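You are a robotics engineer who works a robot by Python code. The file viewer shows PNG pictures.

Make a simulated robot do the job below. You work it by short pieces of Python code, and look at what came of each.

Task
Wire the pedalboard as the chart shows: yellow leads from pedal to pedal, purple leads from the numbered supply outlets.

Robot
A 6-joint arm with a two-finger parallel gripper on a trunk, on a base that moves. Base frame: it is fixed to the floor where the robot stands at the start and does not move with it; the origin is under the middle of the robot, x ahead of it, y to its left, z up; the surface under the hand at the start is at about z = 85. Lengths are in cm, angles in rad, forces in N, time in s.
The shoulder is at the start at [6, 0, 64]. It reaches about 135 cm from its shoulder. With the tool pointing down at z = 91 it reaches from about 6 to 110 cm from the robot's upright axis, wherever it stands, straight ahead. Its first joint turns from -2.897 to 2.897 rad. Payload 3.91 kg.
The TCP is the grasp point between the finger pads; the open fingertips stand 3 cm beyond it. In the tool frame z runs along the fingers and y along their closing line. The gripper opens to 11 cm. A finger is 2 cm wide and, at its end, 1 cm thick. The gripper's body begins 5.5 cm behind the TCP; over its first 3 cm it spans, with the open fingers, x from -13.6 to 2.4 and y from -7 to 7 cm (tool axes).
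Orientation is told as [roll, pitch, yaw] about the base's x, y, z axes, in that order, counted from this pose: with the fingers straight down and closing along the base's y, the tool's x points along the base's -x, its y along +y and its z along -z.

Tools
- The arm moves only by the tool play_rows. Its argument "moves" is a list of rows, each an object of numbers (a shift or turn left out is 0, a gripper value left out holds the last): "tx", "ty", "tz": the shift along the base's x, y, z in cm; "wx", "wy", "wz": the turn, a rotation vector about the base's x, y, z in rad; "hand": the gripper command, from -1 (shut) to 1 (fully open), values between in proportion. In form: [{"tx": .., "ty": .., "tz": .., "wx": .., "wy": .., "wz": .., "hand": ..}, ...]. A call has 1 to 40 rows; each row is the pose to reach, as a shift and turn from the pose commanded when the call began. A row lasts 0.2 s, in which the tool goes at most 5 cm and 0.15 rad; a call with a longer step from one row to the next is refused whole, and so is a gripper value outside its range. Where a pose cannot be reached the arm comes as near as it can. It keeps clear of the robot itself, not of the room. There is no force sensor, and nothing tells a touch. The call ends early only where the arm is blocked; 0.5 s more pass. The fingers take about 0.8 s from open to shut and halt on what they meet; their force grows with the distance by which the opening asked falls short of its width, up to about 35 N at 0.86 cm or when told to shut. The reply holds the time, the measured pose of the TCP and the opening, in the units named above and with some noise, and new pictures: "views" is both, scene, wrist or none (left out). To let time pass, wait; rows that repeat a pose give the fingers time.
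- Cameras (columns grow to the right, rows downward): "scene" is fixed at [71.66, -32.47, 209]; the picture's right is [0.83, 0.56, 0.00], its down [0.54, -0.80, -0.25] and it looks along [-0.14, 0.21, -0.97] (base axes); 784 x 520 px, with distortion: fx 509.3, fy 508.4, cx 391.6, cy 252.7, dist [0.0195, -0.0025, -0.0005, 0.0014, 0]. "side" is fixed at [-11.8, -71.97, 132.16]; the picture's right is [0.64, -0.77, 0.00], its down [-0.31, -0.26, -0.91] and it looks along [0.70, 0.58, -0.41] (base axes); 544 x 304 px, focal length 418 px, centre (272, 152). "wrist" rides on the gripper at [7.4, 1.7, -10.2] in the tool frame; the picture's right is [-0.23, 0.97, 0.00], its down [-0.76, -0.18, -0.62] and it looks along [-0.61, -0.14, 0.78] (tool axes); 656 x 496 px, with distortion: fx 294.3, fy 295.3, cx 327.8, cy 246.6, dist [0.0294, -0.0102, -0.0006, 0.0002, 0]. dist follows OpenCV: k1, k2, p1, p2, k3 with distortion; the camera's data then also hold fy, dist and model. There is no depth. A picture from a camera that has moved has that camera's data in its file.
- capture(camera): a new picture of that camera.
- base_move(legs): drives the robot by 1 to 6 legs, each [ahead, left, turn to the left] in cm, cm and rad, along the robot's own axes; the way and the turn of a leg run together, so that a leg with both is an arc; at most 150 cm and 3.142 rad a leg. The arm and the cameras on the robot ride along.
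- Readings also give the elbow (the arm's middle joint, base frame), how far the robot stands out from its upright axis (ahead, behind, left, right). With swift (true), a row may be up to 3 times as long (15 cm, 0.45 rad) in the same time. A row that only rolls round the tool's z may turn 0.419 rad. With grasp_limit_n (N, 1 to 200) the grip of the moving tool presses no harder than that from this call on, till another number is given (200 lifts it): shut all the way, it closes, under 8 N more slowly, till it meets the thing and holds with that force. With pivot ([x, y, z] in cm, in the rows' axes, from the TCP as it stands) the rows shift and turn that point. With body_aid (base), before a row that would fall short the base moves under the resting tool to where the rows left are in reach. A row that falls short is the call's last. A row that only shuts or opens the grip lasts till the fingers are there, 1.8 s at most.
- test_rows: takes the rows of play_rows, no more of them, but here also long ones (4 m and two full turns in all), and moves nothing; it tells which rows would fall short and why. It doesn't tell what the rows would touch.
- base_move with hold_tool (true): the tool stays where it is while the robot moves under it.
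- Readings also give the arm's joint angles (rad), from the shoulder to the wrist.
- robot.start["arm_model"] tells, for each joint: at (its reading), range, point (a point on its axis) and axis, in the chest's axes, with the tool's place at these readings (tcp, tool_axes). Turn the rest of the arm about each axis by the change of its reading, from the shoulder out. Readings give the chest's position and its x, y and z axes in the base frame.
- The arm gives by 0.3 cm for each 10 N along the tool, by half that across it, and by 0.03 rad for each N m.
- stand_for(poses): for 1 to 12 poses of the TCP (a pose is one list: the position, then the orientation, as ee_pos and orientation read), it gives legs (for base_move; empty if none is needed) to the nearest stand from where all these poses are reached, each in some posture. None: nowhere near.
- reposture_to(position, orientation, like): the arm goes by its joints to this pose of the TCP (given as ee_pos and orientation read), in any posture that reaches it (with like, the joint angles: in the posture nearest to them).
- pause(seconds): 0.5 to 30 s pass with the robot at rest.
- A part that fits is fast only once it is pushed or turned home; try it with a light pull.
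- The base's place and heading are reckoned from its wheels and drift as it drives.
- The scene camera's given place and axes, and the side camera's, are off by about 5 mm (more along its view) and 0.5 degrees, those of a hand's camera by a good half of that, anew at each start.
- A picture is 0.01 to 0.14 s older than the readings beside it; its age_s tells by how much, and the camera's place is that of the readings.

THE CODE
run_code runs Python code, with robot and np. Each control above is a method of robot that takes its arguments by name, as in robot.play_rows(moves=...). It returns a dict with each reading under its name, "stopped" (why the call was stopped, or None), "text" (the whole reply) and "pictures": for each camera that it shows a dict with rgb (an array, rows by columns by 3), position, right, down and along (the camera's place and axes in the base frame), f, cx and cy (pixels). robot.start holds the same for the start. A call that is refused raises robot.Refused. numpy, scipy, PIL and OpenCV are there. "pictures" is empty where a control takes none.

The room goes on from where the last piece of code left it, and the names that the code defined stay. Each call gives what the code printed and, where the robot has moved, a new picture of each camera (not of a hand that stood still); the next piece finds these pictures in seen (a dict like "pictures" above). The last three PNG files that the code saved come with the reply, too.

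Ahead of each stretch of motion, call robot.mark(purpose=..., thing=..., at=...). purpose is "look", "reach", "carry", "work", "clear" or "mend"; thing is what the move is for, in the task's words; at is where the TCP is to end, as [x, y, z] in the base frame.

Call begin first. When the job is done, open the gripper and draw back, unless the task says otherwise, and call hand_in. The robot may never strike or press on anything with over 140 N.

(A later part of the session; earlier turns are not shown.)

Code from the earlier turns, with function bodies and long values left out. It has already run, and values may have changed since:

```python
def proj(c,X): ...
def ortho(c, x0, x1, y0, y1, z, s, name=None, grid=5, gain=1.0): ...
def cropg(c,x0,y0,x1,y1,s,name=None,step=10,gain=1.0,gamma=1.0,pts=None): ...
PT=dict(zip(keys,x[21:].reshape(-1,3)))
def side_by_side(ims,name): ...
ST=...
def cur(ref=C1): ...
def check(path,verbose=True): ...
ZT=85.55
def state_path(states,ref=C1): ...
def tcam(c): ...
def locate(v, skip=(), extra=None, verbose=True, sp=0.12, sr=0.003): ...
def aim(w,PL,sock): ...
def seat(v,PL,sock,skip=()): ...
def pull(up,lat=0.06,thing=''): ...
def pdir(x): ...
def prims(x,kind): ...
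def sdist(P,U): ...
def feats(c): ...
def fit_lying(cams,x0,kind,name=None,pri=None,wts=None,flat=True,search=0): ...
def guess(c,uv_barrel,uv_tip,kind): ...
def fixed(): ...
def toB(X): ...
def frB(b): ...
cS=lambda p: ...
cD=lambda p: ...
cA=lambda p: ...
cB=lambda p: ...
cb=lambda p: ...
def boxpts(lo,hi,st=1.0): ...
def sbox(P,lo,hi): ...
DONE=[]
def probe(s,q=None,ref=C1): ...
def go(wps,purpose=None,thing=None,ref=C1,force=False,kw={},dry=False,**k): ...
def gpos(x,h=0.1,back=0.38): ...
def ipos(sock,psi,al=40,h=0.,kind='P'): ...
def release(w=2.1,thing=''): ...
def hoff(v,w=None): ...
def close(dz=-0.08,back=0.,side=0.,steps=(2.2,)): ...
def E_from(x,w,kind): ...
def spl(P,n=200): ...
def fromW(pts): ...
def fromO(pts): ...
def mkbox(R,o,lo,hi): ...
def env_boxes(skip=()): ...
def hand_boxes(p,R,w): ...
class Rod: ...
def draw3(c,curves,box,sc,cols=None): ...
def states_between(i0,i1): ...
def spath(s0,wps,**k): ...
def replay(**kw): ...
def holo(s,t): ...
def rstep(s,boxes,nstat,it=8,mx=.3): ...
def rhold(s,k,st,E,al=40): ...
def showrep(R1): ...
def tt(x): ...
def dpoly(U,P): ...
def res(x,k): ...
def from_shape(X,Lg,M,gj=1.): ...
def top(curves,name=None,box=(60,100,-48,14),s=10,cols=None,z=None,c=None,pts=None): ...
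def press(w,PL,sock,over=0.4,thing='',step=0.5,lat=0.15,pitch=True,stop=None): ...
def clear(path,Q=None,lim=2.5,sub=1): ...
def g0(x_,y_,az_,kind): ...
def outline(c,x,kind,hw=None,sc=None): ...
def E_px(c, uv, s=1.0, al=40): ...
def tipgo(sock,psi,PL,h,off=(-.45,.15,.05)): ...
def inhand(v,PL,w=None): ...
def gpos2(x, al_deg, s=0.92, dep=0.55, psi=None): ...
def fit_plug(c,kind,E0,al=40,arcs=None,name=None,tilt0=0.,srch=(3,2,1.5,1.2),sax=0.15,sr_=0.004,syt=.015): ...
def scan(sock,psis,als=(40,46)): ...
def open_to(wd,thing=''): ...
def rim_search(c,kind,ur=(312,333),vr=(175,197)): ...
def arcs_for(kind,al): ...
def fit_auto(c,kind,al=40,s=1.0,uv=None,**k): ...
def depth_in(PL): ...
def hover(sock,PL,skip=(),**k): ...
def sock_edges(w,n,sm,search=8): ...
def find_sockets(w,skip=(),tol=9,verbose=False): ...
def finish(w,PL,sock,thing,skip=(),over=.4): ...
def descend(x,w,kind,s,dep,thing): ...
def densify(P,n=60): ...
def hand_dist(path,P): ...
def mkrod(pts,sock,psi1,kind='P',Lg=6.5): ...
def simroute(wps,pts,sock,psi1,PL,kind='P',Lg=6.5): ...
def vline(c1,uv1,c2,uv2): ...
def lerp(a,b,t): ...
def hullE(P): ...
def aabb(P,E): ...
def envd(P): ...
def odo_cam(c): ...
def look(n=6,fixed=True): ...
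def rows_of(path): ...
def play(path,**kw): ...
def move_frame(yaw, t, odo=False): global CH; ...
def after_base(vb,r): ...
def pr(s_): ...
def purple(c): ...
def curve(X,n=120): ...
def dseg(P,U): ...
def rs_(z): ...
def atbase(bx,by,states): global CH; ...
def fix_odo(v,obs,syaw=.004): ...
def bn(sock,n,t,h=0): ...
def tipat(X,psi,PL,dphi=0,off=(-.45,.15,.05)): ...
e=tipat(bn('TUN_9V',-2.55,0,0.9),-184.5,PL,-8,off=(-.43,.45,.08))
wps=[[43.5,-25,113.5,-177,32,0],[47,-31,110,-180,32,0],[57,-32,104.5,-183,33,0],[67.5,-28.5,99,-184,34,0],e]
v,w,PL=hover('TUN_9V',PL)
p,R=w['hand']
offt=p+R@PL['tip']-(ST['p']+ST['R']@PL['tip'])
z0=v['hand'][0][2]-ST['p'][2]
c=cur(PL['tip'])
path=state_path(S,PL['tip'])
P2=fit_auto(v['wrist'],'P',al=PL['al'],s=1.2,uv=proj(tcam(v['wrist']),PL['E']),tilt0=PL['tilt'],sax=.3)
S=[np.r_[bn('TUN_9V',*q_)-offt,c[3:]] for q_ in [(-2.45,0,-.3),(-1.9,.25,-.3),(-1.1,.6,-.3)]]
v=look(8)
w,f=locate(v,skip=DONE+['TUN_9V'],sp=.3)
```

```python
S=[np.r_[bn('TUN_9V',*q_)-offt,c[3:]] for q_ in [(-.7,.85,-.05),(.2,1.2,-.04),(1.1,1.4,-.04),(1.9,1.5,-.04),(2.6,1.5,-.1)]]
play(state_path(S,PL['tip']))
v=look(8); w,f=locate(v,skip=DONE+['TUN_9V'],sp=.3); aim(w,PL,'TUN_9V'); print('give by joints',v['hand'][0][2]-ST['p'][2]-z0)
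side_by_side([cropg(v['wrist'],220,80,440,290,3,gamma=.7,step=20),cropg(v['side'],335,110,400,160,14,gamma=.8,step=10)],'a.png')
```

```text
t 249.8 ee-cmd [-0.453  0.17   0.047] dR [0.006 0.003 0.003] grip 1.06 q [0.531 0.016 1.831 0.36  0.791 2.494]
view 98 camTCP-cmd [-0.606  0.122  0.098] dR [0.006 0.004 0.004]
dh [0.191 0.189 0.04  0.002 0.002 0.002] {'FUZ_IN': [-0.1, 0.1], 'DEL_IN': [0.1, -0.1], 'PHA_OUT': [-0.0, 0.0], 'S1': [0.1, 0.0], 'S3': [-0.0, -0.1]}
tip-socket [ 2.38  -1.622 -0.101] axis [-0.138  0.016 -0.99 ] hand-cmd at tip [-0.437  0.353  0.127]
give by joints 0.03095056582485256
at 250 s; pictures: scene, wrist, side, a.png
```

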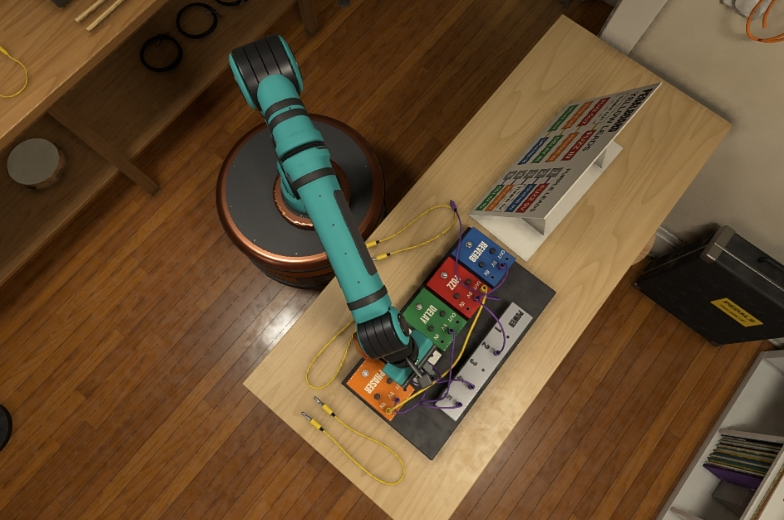

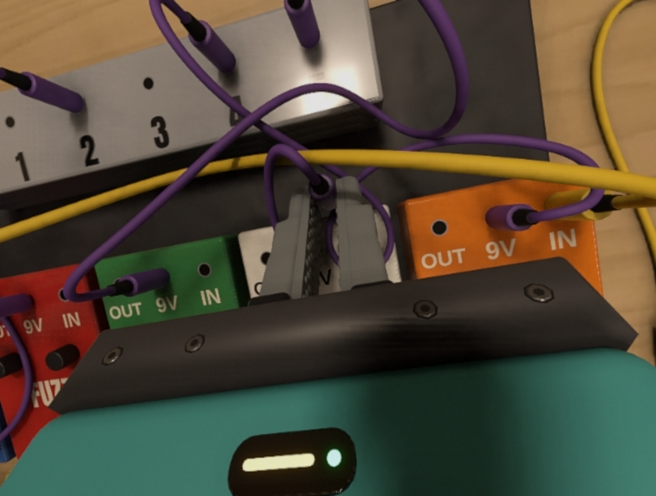

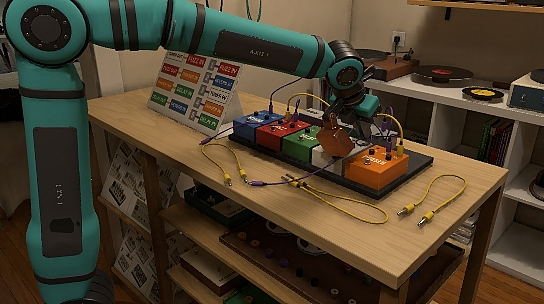

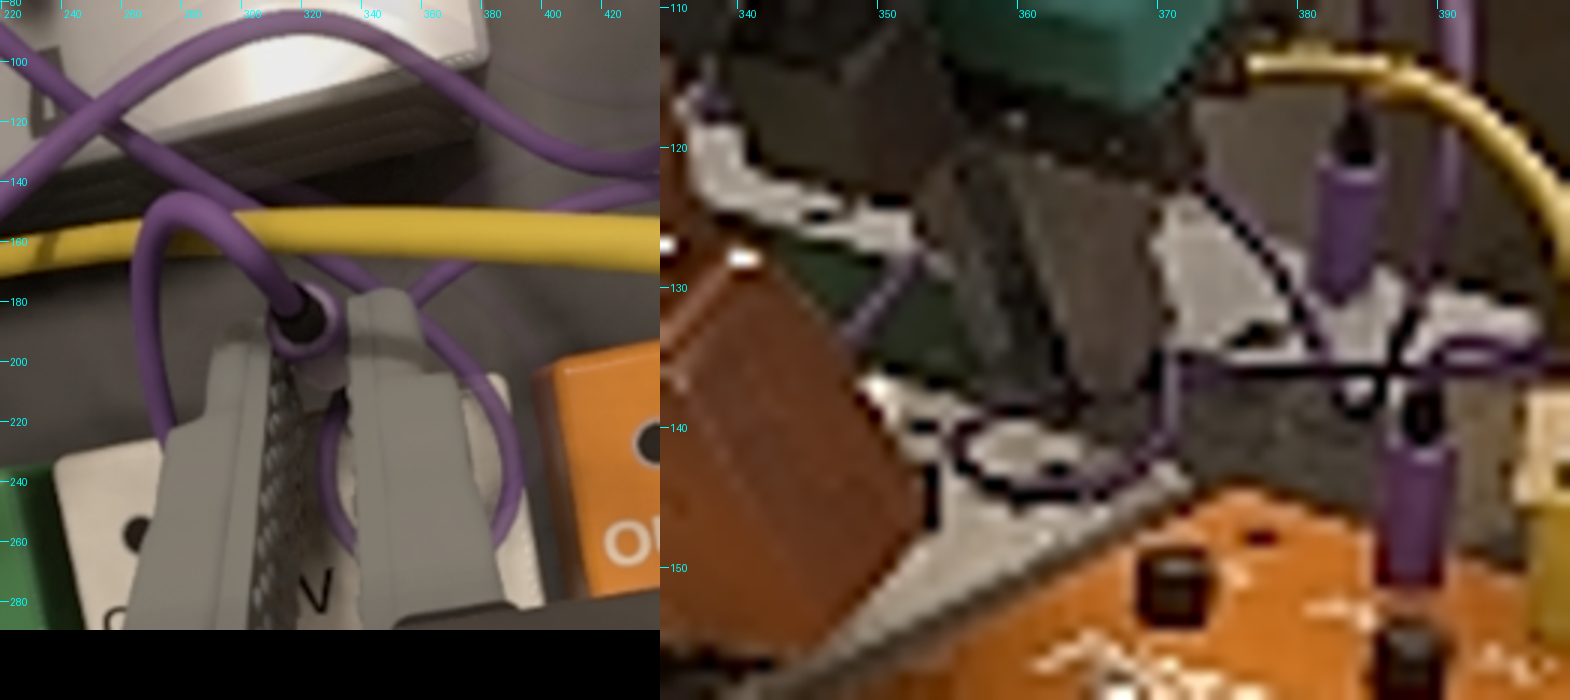

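```python
p,R=w['hand']; offt=np.array([-.33,.3,.12]); al_=PL['al']+PL['tilt']; c=cur(PL['tip'])
S=[np.r_[bn('TUN_9V',*q_[:3])-offt,c[3],c[4]+(al_-c[4])*q_[3],0] for q_ in [(2.3,1.45,.14,.1),(1.4,1.7,.14,.3),(.6,2.15,.14,.5),(.3,1.2,.2,.75),(0,.3,.35,1),(0,0,.4,1)]]
path=state_path(S,PL['tip']); print(clear(path))
robot.mark(purpose='carry',thing='purple lead to TUNER 9V',at=[float(t) for t in path[-1][0]]); play(path)
v=look(8); w,f=locate(v,skip=DONE+['TUN_9V','TUN_IN'],sp=.3); aim(w,PL,'TUN_9V')
side_by_side([cropg(v['wrist'],220,80,440,290,4,gamma=.7,step=20,pts=proj(w,[PT['TUN_9V']])),cropg(v['side'],325,110,390,160,14,gamma=.8,step=10)],'a.png')
```

```text
{'copper-pedals': (2.0, 0), 'copper-knobs': (1.5, 0), 'finger-pedals': (1.0, 2), 'finger-knobs': (1.7, 4)}
t 252.0 ee-cmd [-0.432  0.077  0.048] dR [ 0.008  0.005 -0.005] grip 1.06 q [ 0.548 -0.068  1.944  0.515  0.67   2.36 ]
view 99 camTCP-cmd [-0.435  0.219  0.011] dR [ 0.01   0.007 -0.002]
dh [ 0.04   0.118  0.123  0.001 -0.     0.004] {'FUZ_IN': [0.1, 0.1], 'DEL_OUT': [-0.2, 0.1], 'DEL_IN': [0.1, -0.1], 'PHA_OUT': [-0.0, -0.1], 'S1': [0.0, -0.1], 'S3': [-0.0, 0.1]}
tip-socket [-0.091  0.081  0.398] axis [-0.007  0.009 -1.   ] hand-cmd at tip [-0.421  0.381  0.118]
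at 253 s; pictures: scene, wrist, side, a.png
```

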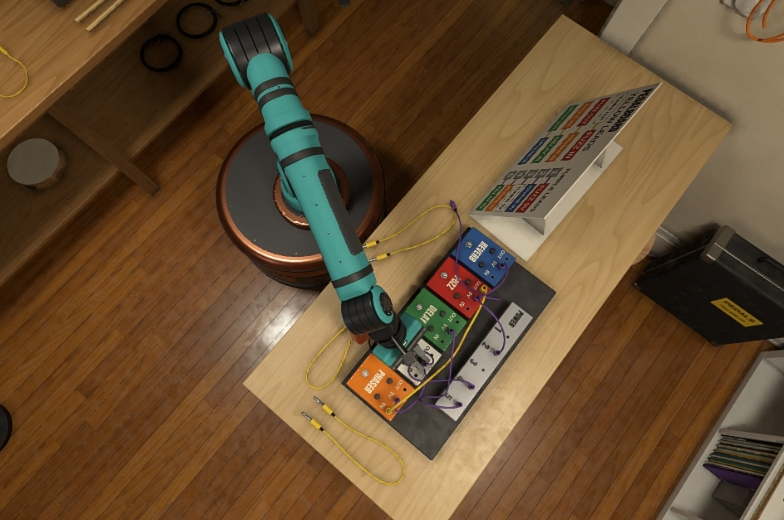

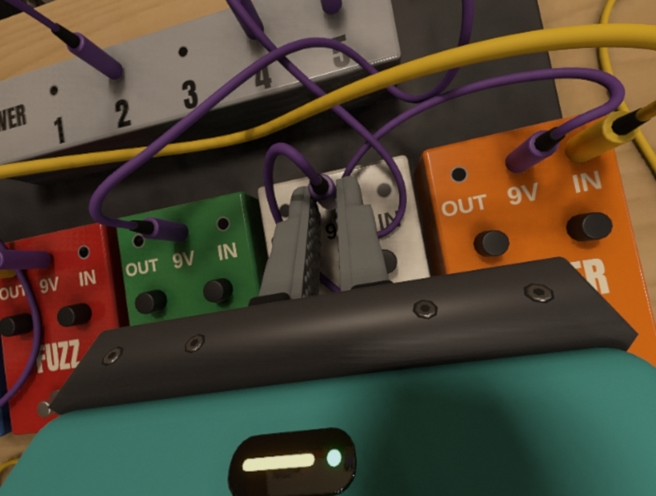

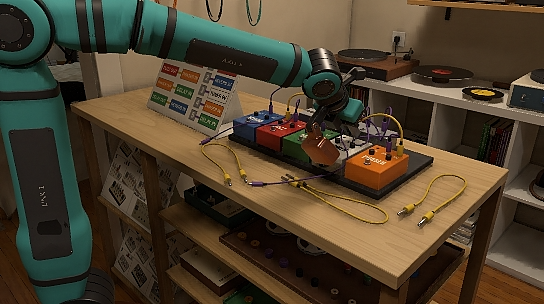

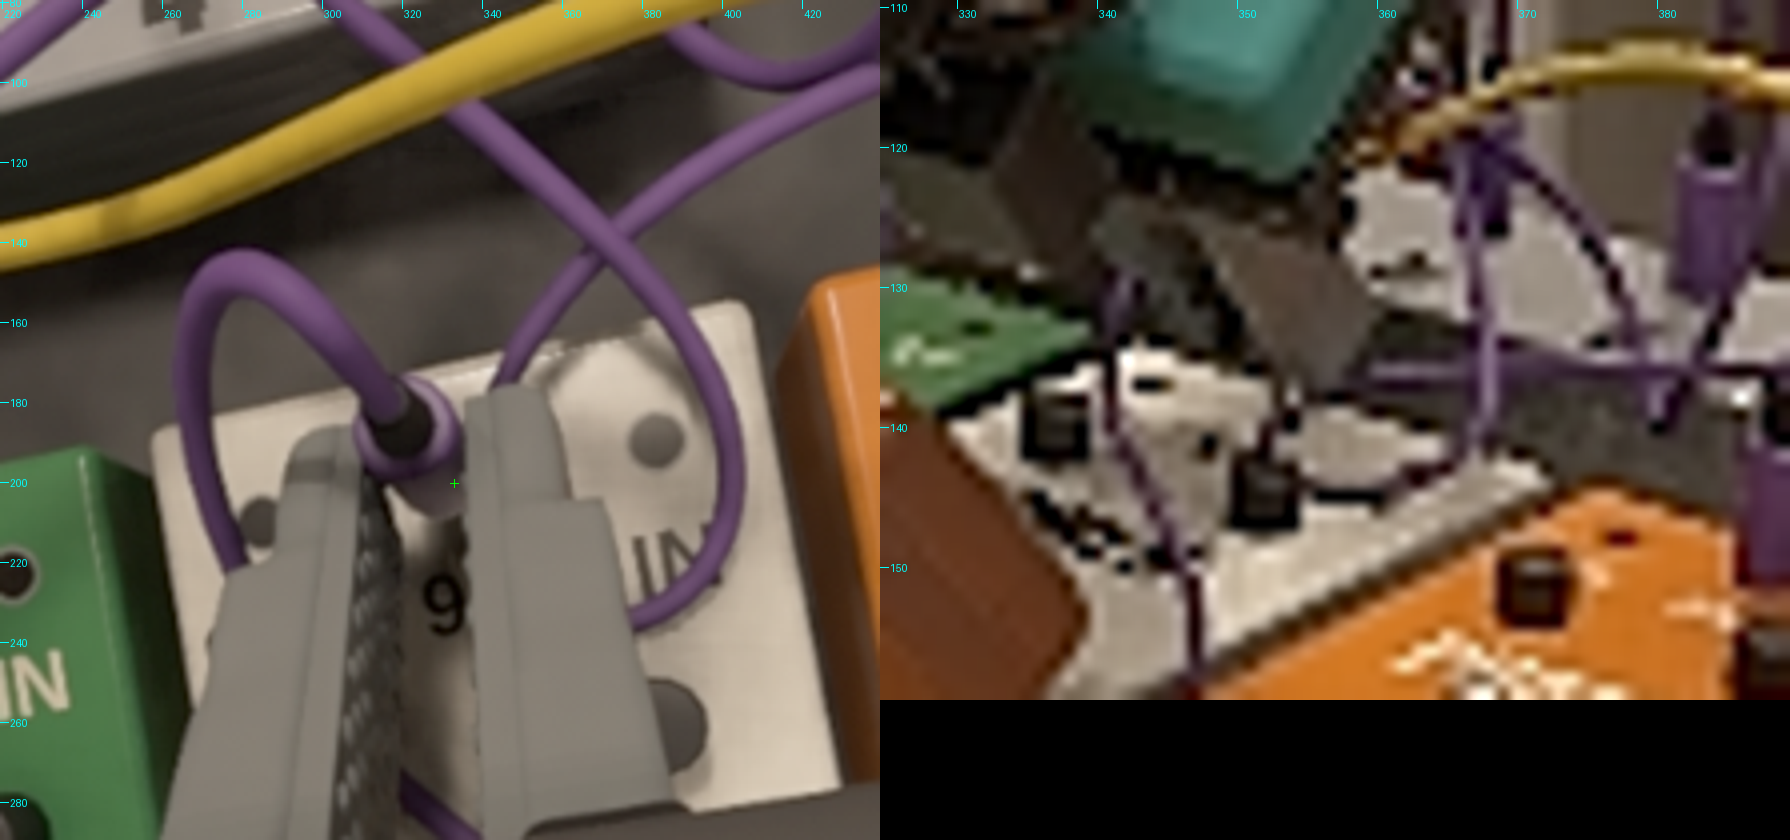

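```python
p,R=w['hand']; offt=p+R@PL['tip']-(ST['p']+ST['R']@PL['tip']); c=cur(PL['tip'])
S=[np.r_[bn('TUN_9V',*q_)-offt,c[3:]] for q_ in [(-.6,-.1,.1),(-.8,.6,.06),(-.8,1.5,.06),(-.7,2.4,.06),(-.5,3.3,.06),(-.2,4.1,.06)]]
path=state_path(S,PL['tip']); print(clear(path))
robot.mark(purpose='work',thing='slack of the PHASER 9V lead, pushed off the TUNER 9V socket',at=[float(t) for t in path[-1][0]]); play(path)
v=look(8); w,f=locate(v,skip=DONE+['TUN_9V','TUN_IN','PHA_OUT'],sp=.3); aim(w,PL,'TUN_9V')
side_by_side([cropg(v['wrist'],200,60,460,290,4,gamma=.7,step=20,pts=proj(w,[PT['TUN_9V'],PT['PHA_OUT']])),cropg(v['side'],335,110,400,160,14,gamma=.8,step=10)],'a.png')
```

```text
{'finger-pedals': (0.8, 1), 'finger-knobs': (1.0, 1), 'copper-pedals': (2.2, 5)}
t 254.7 ee-cmd [-0.599  0.161 -0.044] dR [ 0.006  0.005 -0.001] grip 1.06 q [ 0.616 -0.037  1.92   0.565  0.696  2.265]
view 100 camTCP-cmd [-0.604  0.044  0.053] dR [0.004 0.004 0.001]
dh [ 0.054  0.333  0.099  0.001 -0.001  0.002] {'DEL_IN': [-0.0, -0.0], 'TUN_OUT': [0.1, 0.0], 'S3': [-0.1, 0.0]}
tip-socket [-0.66  -4.052  0.086] axis [-0.003  0.003 -1.   ] hand-cmd at tip [-0.562  0.401  0.144]
at 255 s; pictures: scene, wrist, side, a.png
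```

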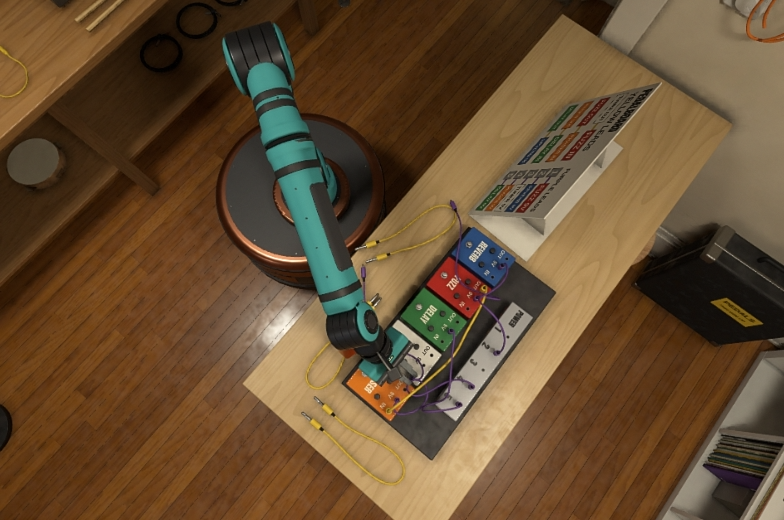

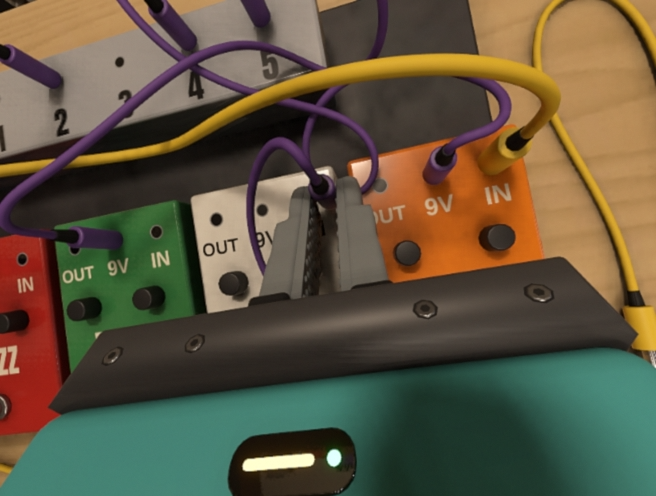

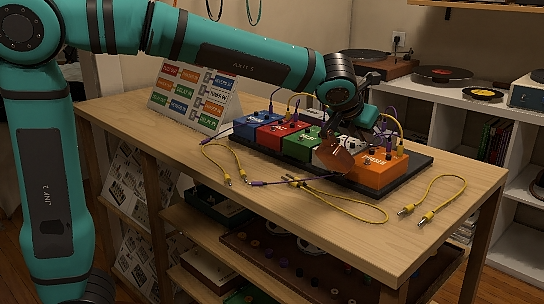

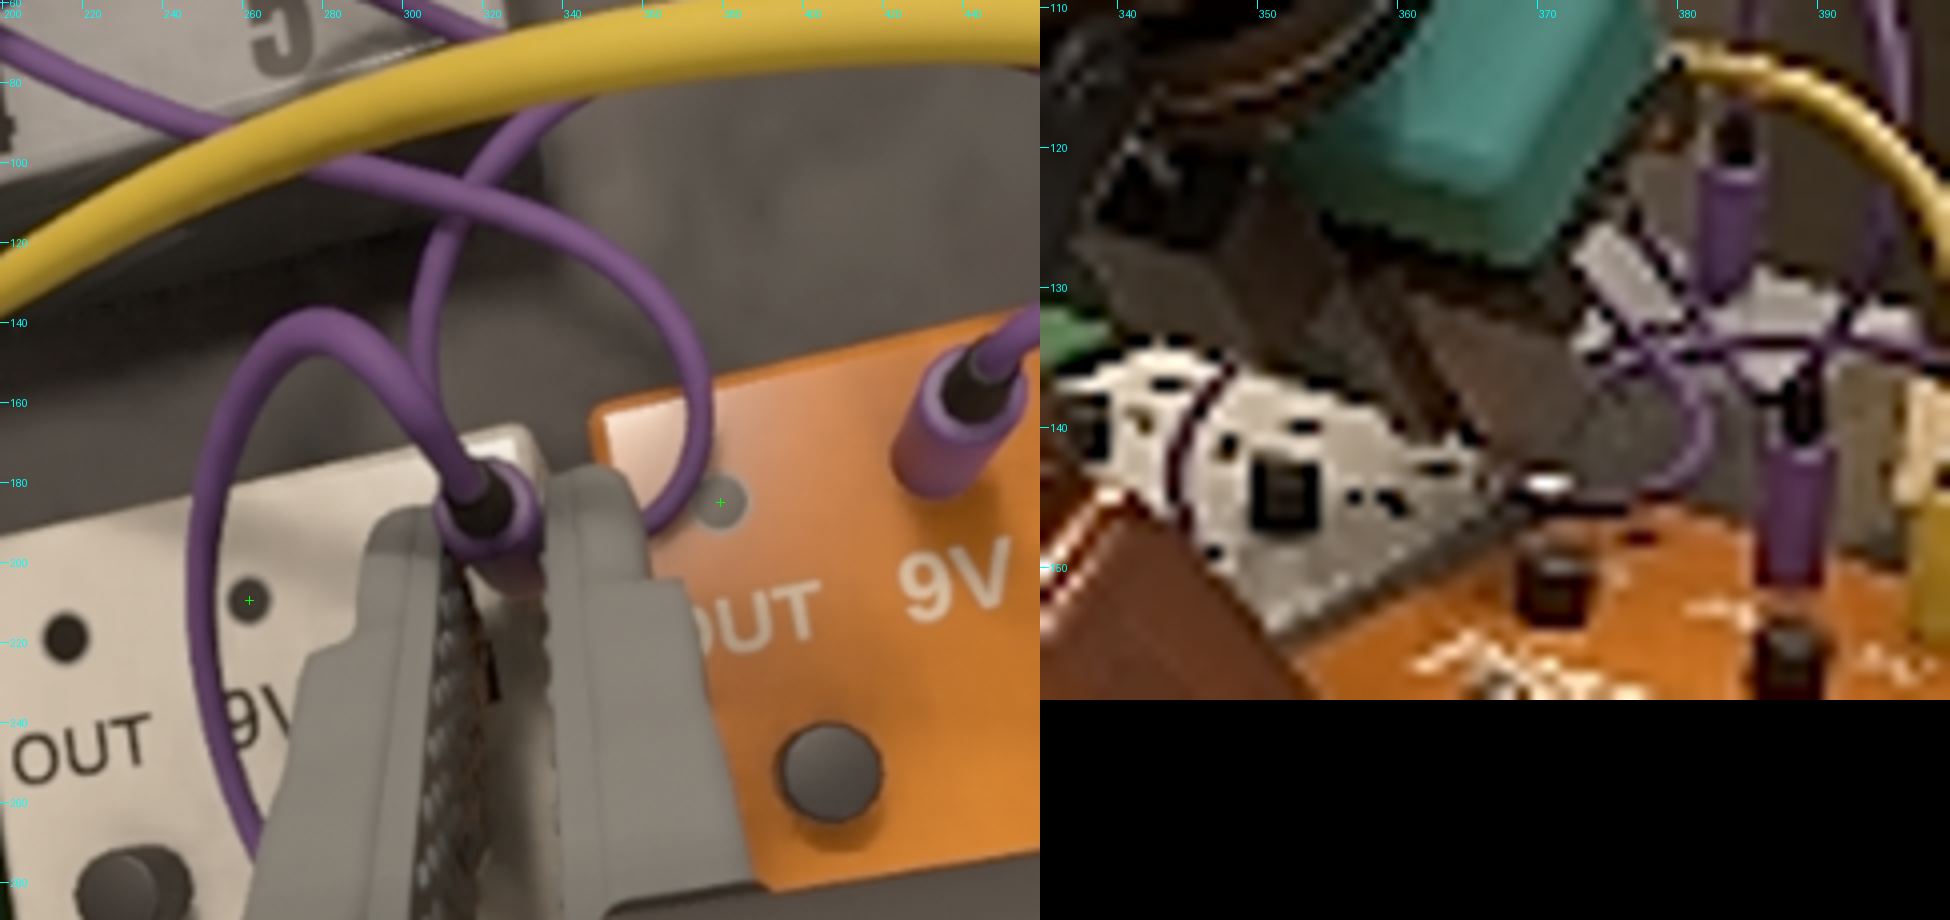

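```python
p,R=w['hand']; offt=p+R@PL['tip']-(ST['p']+ST['R']@PL['tip']); c=cur(PL['tip'])
S=[np.r_[bn('TUN_9V',*q_)-offt,c[3:]] for q_ in [(.4,4.15,.05),(1.1,4.2,.05),(1.8,4.2,.05),(2.4,4.2,.0),(2.5,4.2,-.55)]]
path=state_path(S,PL['tip']); print(clear(path)); play(path)
v=look(8); w,f=locate(v,skip=DONE+['TUN_9V','TUN_IN'],sp=.3); aim(w,PL,'TUN_9V')
side_by_side([cropg(v['wrist'],200,60,460,290,4,gamma=.7,step=20,pts=proj(w,[PT['TUN_9V'],PT['PHA_OUT']])),cropg(v['side'],345,110,410,160,14,gamma=.8,step=10)],'a.png')
```

```text
{'copper-pedals': (-0.1, 4), 'copper-knobs': (0.3, 4), 'finger-pedals': (0.4, 4), 'finger-knobs': (1.9, 0), 'finger-plugs': (2.3, 3)}
t 256.3 ee-cmd [-0.745  0.198  0.142] dR [ 0.004  0.036 -0.005] grip 1.06 q [0.588 0.009 1.869 0.499 0.705 2.339]
view 101 camTCP-cmd [-0.807  0.173  0.377] dR [ 0.007  0.039 -0.003]
dh [0.099 0.249 0.026 0.    0.    0.003] {'DEL_IN': [-0.0, 0.0], 'TUN_OUT': [0.0, 0.0], 'PHA_OUT': [0.0, -0.0], 'S3': [-0.0, 0.0]}
tip-socket [ 1.87  -4.335 -0.375] axis [-0.039  0.006 -0.999] hand-cmd at tip [-0.859  0.448  0.318]
at 256 s; pictures: scene, wrist, side, a.png
```

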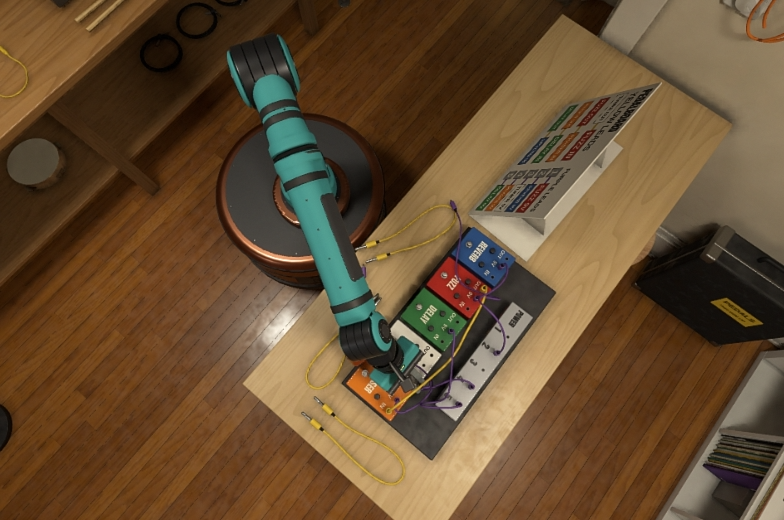

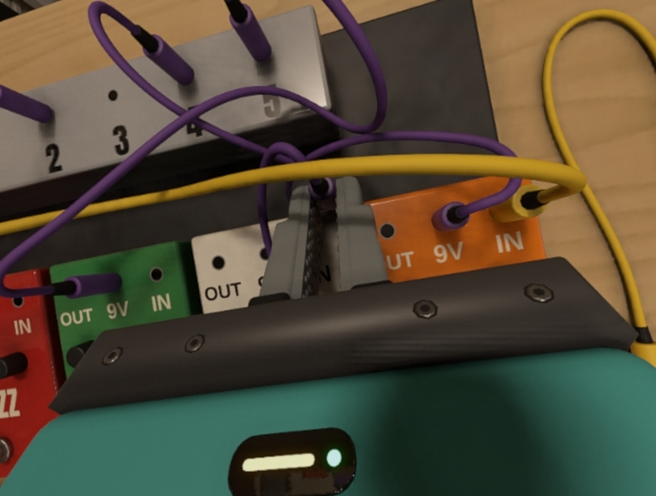

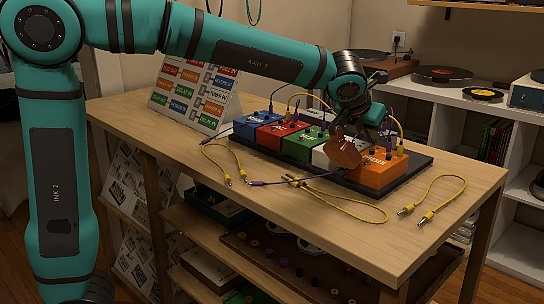

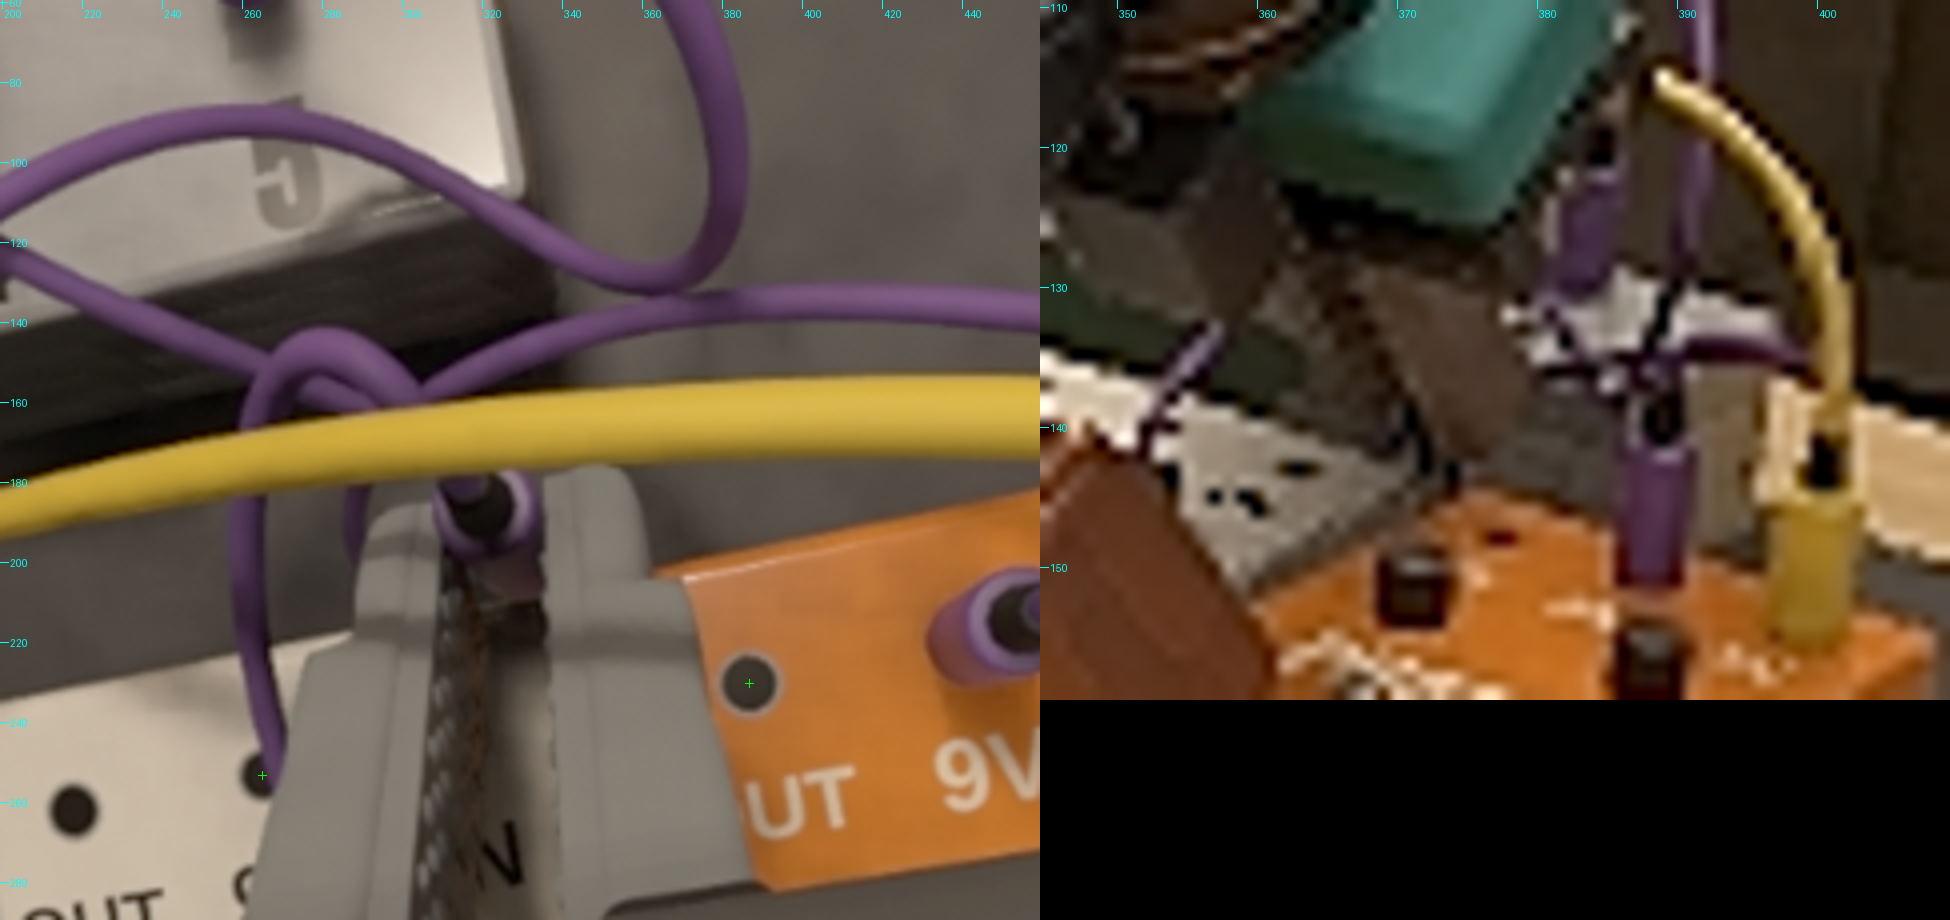

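```python
import inspect
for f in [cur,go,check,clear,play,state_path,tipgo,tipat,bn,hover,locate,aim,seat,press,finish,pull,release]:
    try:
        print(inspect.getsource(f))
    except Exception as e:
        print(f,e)
print(PL)
print(cur(-184.5))
```

```text
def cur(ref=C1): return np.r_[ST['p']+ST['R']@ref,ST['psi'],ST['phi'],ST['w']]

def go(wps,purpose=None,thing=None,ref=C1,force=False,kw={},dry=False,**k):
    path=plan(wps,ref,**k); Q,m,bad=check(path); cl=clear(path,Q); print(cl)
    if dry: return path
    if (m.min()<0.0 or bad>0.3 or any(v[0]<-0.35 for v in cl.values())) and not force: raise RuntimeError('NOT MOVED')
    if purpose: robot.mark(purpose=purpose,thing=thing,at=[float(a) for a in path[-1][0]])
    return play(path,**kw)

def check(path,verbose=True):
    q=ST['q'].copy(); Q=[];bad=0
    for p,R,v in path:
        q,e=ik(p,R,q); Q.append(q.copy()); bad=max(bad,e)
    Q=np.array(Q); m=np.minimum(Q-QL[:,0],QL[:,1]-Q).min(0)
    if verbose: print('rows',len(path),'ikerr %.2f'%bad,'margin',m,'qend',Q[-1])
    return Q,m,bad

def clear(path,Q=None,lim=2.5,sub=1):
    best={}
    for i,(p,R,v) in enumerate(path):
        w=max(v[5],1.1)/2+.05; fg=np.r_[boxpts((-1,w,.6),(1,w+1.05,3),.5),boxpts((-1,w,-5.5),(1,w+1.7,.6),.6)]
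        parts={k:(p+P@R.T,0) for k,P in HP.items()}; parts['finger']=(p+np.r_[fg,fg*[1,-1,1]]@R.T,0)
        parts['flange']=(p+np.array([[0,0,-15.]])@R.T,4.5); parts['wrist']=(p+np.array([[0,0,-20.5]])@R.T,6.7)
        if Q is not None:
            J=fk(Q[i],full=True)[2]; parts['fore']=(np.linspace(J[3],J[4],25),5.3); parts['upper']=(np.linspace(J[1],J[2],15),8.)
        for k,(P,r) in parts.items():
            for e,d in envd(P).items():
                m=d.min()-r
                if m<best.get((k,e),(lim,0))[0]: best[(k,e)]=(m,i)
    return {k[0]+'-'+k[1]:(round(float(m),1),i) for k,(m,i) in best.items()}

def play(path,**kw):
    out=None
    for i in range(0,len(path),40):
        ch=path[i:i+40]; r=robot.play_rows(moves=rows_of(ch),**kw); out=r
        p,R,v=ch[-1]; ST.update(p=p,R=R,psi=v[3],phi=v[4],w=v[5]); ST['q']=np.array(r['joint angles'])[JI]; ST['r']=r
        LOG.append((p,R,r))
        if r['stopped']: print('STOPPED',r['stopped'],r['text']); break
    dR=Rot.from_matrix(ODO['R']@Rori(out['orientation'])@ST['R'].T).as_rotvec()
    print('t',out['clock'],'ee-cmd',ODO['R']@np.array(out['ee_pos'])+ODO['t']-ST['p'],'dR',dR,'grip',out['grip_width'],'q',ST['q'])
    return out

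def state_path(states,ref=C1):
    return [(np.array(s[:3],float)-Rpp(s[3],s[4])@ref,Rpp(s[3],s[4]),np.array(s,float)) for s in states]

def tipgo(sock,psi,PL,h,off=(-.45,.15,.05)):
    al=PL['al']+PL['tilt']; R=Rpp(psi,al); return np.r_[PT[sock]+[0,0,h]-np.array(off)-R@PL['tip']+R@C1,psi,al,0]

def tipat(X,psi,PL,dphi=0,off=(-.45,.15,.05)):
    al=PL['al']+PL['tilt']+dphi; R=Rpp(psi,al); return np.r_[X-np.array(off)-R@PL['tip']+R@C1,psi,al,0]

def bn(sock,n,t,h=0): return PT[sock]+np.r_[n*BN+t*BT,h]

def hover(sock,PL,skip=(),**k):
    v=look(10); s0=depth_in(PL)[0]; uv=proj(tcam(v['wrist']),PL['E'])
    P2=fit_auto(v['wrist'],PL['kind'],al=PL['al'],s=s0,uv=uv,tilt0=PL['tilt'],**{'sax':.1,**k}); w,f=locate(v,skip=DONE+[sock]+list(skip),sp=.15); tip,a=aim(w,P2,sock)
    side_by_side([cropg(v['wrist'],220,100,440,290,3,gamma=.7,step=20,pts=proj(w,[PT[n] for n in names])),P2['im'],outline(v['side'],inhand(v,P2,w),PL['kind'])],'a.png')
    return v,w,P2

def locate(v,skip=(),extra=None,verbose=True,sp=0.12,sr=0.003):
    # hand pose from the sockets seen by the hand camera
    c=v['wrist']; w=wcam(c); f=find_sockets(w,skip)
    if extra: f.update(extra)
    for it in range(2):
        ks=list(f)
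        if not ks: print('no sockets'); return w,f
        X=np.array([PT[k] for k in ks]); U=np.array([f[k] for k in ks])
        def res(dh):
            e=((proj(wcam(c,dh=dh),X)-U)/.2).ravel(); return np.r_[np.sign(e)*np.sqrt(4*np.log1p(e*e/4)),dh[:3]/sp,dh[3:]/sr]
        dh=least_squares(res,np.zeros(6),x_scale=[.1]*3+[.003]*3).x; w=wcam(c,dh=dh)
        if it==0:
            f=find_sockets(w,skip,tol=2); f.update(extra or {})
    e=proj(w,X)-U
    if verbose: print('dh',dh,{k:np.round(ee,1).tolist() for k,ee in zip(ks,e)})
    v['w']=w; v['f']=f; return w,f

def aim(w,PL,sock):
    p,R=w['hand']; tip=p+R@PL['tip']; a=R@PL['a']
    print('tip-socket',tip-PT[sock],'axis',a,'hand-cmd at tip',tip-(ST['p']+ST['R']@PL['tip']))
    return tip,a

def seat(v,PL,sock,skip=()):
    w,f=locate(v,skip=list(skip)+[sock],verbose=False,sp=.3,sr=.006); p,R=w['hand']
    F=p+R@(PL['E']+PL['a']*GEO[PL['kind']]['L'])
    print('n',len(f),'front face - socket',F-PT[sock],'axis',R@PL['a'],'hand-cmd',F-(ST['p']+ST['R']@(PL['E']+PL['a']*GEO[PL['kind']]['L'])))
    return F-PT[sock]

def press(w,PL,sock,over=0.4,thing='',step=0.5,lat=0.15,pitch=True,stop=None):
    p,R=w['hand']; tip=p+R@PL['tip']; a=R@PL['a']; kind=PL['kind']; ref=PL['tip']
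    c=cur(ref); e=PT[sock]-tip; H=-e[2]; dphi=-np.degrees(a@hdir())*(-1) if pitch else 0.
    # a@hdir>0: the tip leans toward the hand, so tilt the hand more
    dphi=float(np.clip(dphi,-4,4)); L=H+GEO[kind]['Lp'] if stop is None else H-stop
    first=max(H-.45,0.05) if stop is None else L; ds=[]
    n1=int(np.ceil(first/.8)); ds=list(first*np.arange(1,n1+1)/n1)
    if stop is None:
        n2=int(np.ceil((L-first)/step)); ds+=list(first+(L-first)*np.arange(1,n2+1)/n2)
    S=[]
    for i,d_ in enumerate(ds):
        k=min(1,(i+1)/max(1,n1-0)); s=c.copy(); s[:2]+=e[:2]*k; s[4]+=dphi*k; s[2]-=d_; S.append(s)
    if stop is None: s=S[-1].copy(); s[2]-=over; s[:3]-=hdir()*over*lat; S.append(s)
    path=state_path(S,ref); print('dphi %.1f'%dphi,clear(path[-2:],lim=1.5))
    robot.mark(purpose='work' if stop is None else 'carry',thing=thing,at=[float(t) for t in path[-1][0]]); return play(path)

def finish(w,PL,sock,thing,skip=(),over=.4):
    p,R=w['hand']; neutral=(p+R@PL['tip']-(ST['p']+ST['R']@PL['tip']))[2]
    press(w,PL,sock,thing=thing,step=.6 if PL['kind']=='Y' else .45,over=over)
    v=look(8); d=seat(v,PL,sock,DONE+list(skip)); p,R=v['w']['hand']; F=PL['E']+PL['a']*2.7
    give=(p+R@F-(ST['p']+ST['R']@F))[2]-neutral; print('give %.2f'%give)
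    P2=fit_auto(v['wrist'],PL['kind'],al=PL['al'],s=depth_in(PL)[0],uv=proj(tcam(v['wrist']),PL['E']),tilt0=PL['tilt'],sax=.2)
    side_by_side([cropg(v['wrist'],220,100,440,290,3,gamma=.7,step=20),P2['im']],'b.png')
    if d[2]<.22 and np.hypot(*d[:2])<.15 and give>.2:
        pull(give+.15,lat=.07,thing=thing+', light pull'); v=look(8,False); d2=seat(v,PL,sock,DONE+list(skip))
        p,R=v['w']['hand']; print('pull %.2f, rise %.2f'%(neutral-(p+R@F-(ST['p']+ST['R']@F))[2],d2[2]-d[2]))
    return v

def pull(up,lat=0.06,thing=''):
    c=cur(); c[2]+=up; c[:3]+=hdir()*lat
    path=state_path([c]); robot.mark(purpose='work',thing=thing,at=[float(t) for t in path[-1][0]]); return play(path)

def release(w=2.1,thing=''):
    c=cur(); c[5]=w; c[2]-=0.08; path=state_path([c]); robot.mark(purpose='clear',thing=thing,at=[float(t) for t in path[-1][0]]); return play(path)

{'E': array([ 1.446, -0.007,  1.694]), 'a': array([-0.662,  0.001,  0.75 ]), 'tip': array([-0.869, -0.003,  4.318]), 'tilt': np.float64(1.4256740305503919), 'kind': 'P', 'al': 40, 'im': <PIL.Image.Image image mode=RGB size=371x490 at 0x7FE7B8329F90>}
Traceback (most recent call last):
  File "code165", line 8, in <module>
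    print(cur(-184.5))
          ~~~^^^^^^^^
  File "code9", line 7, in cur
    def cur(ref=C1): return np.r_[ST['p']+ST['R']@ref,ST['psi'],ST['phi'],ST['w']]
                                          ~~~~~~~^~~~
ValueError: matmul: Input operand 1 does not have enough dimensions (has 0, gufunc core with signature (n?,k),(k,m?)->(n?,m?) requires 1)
at 256 s; pictures: none, as the robot has not moved
```

```python
print(cur(), cur(PL['tip'])-np.r_[PT['TUN_9V'],0,0,0])
v=look(8)
from PIL import Image
Image.fromarray(v['wrist']['rgb'].astype(np.uint8)).resize((1312,992)).save('a.png')
Image.fromarray(v['scene']['rgb'].astype(np.uint8)).resize((1568,1040)).save('b.png')
Image.fromarray(v['side']['rgb'].astype(np.uint8)).resize((1632,912)).save('c.png')
```

```text
[  79.105  -30.362   93.171 -184.5     41.426    0.   ] [   2.728   -4.783   -0.694 -184.5     41.426    0.   ]
view 102 camTCP-cmd [-0.807  0.173  0.377] dR [ 0.007  0.039 -0.003]
at 256 s; pictures: a.png, b.png, c.png
```

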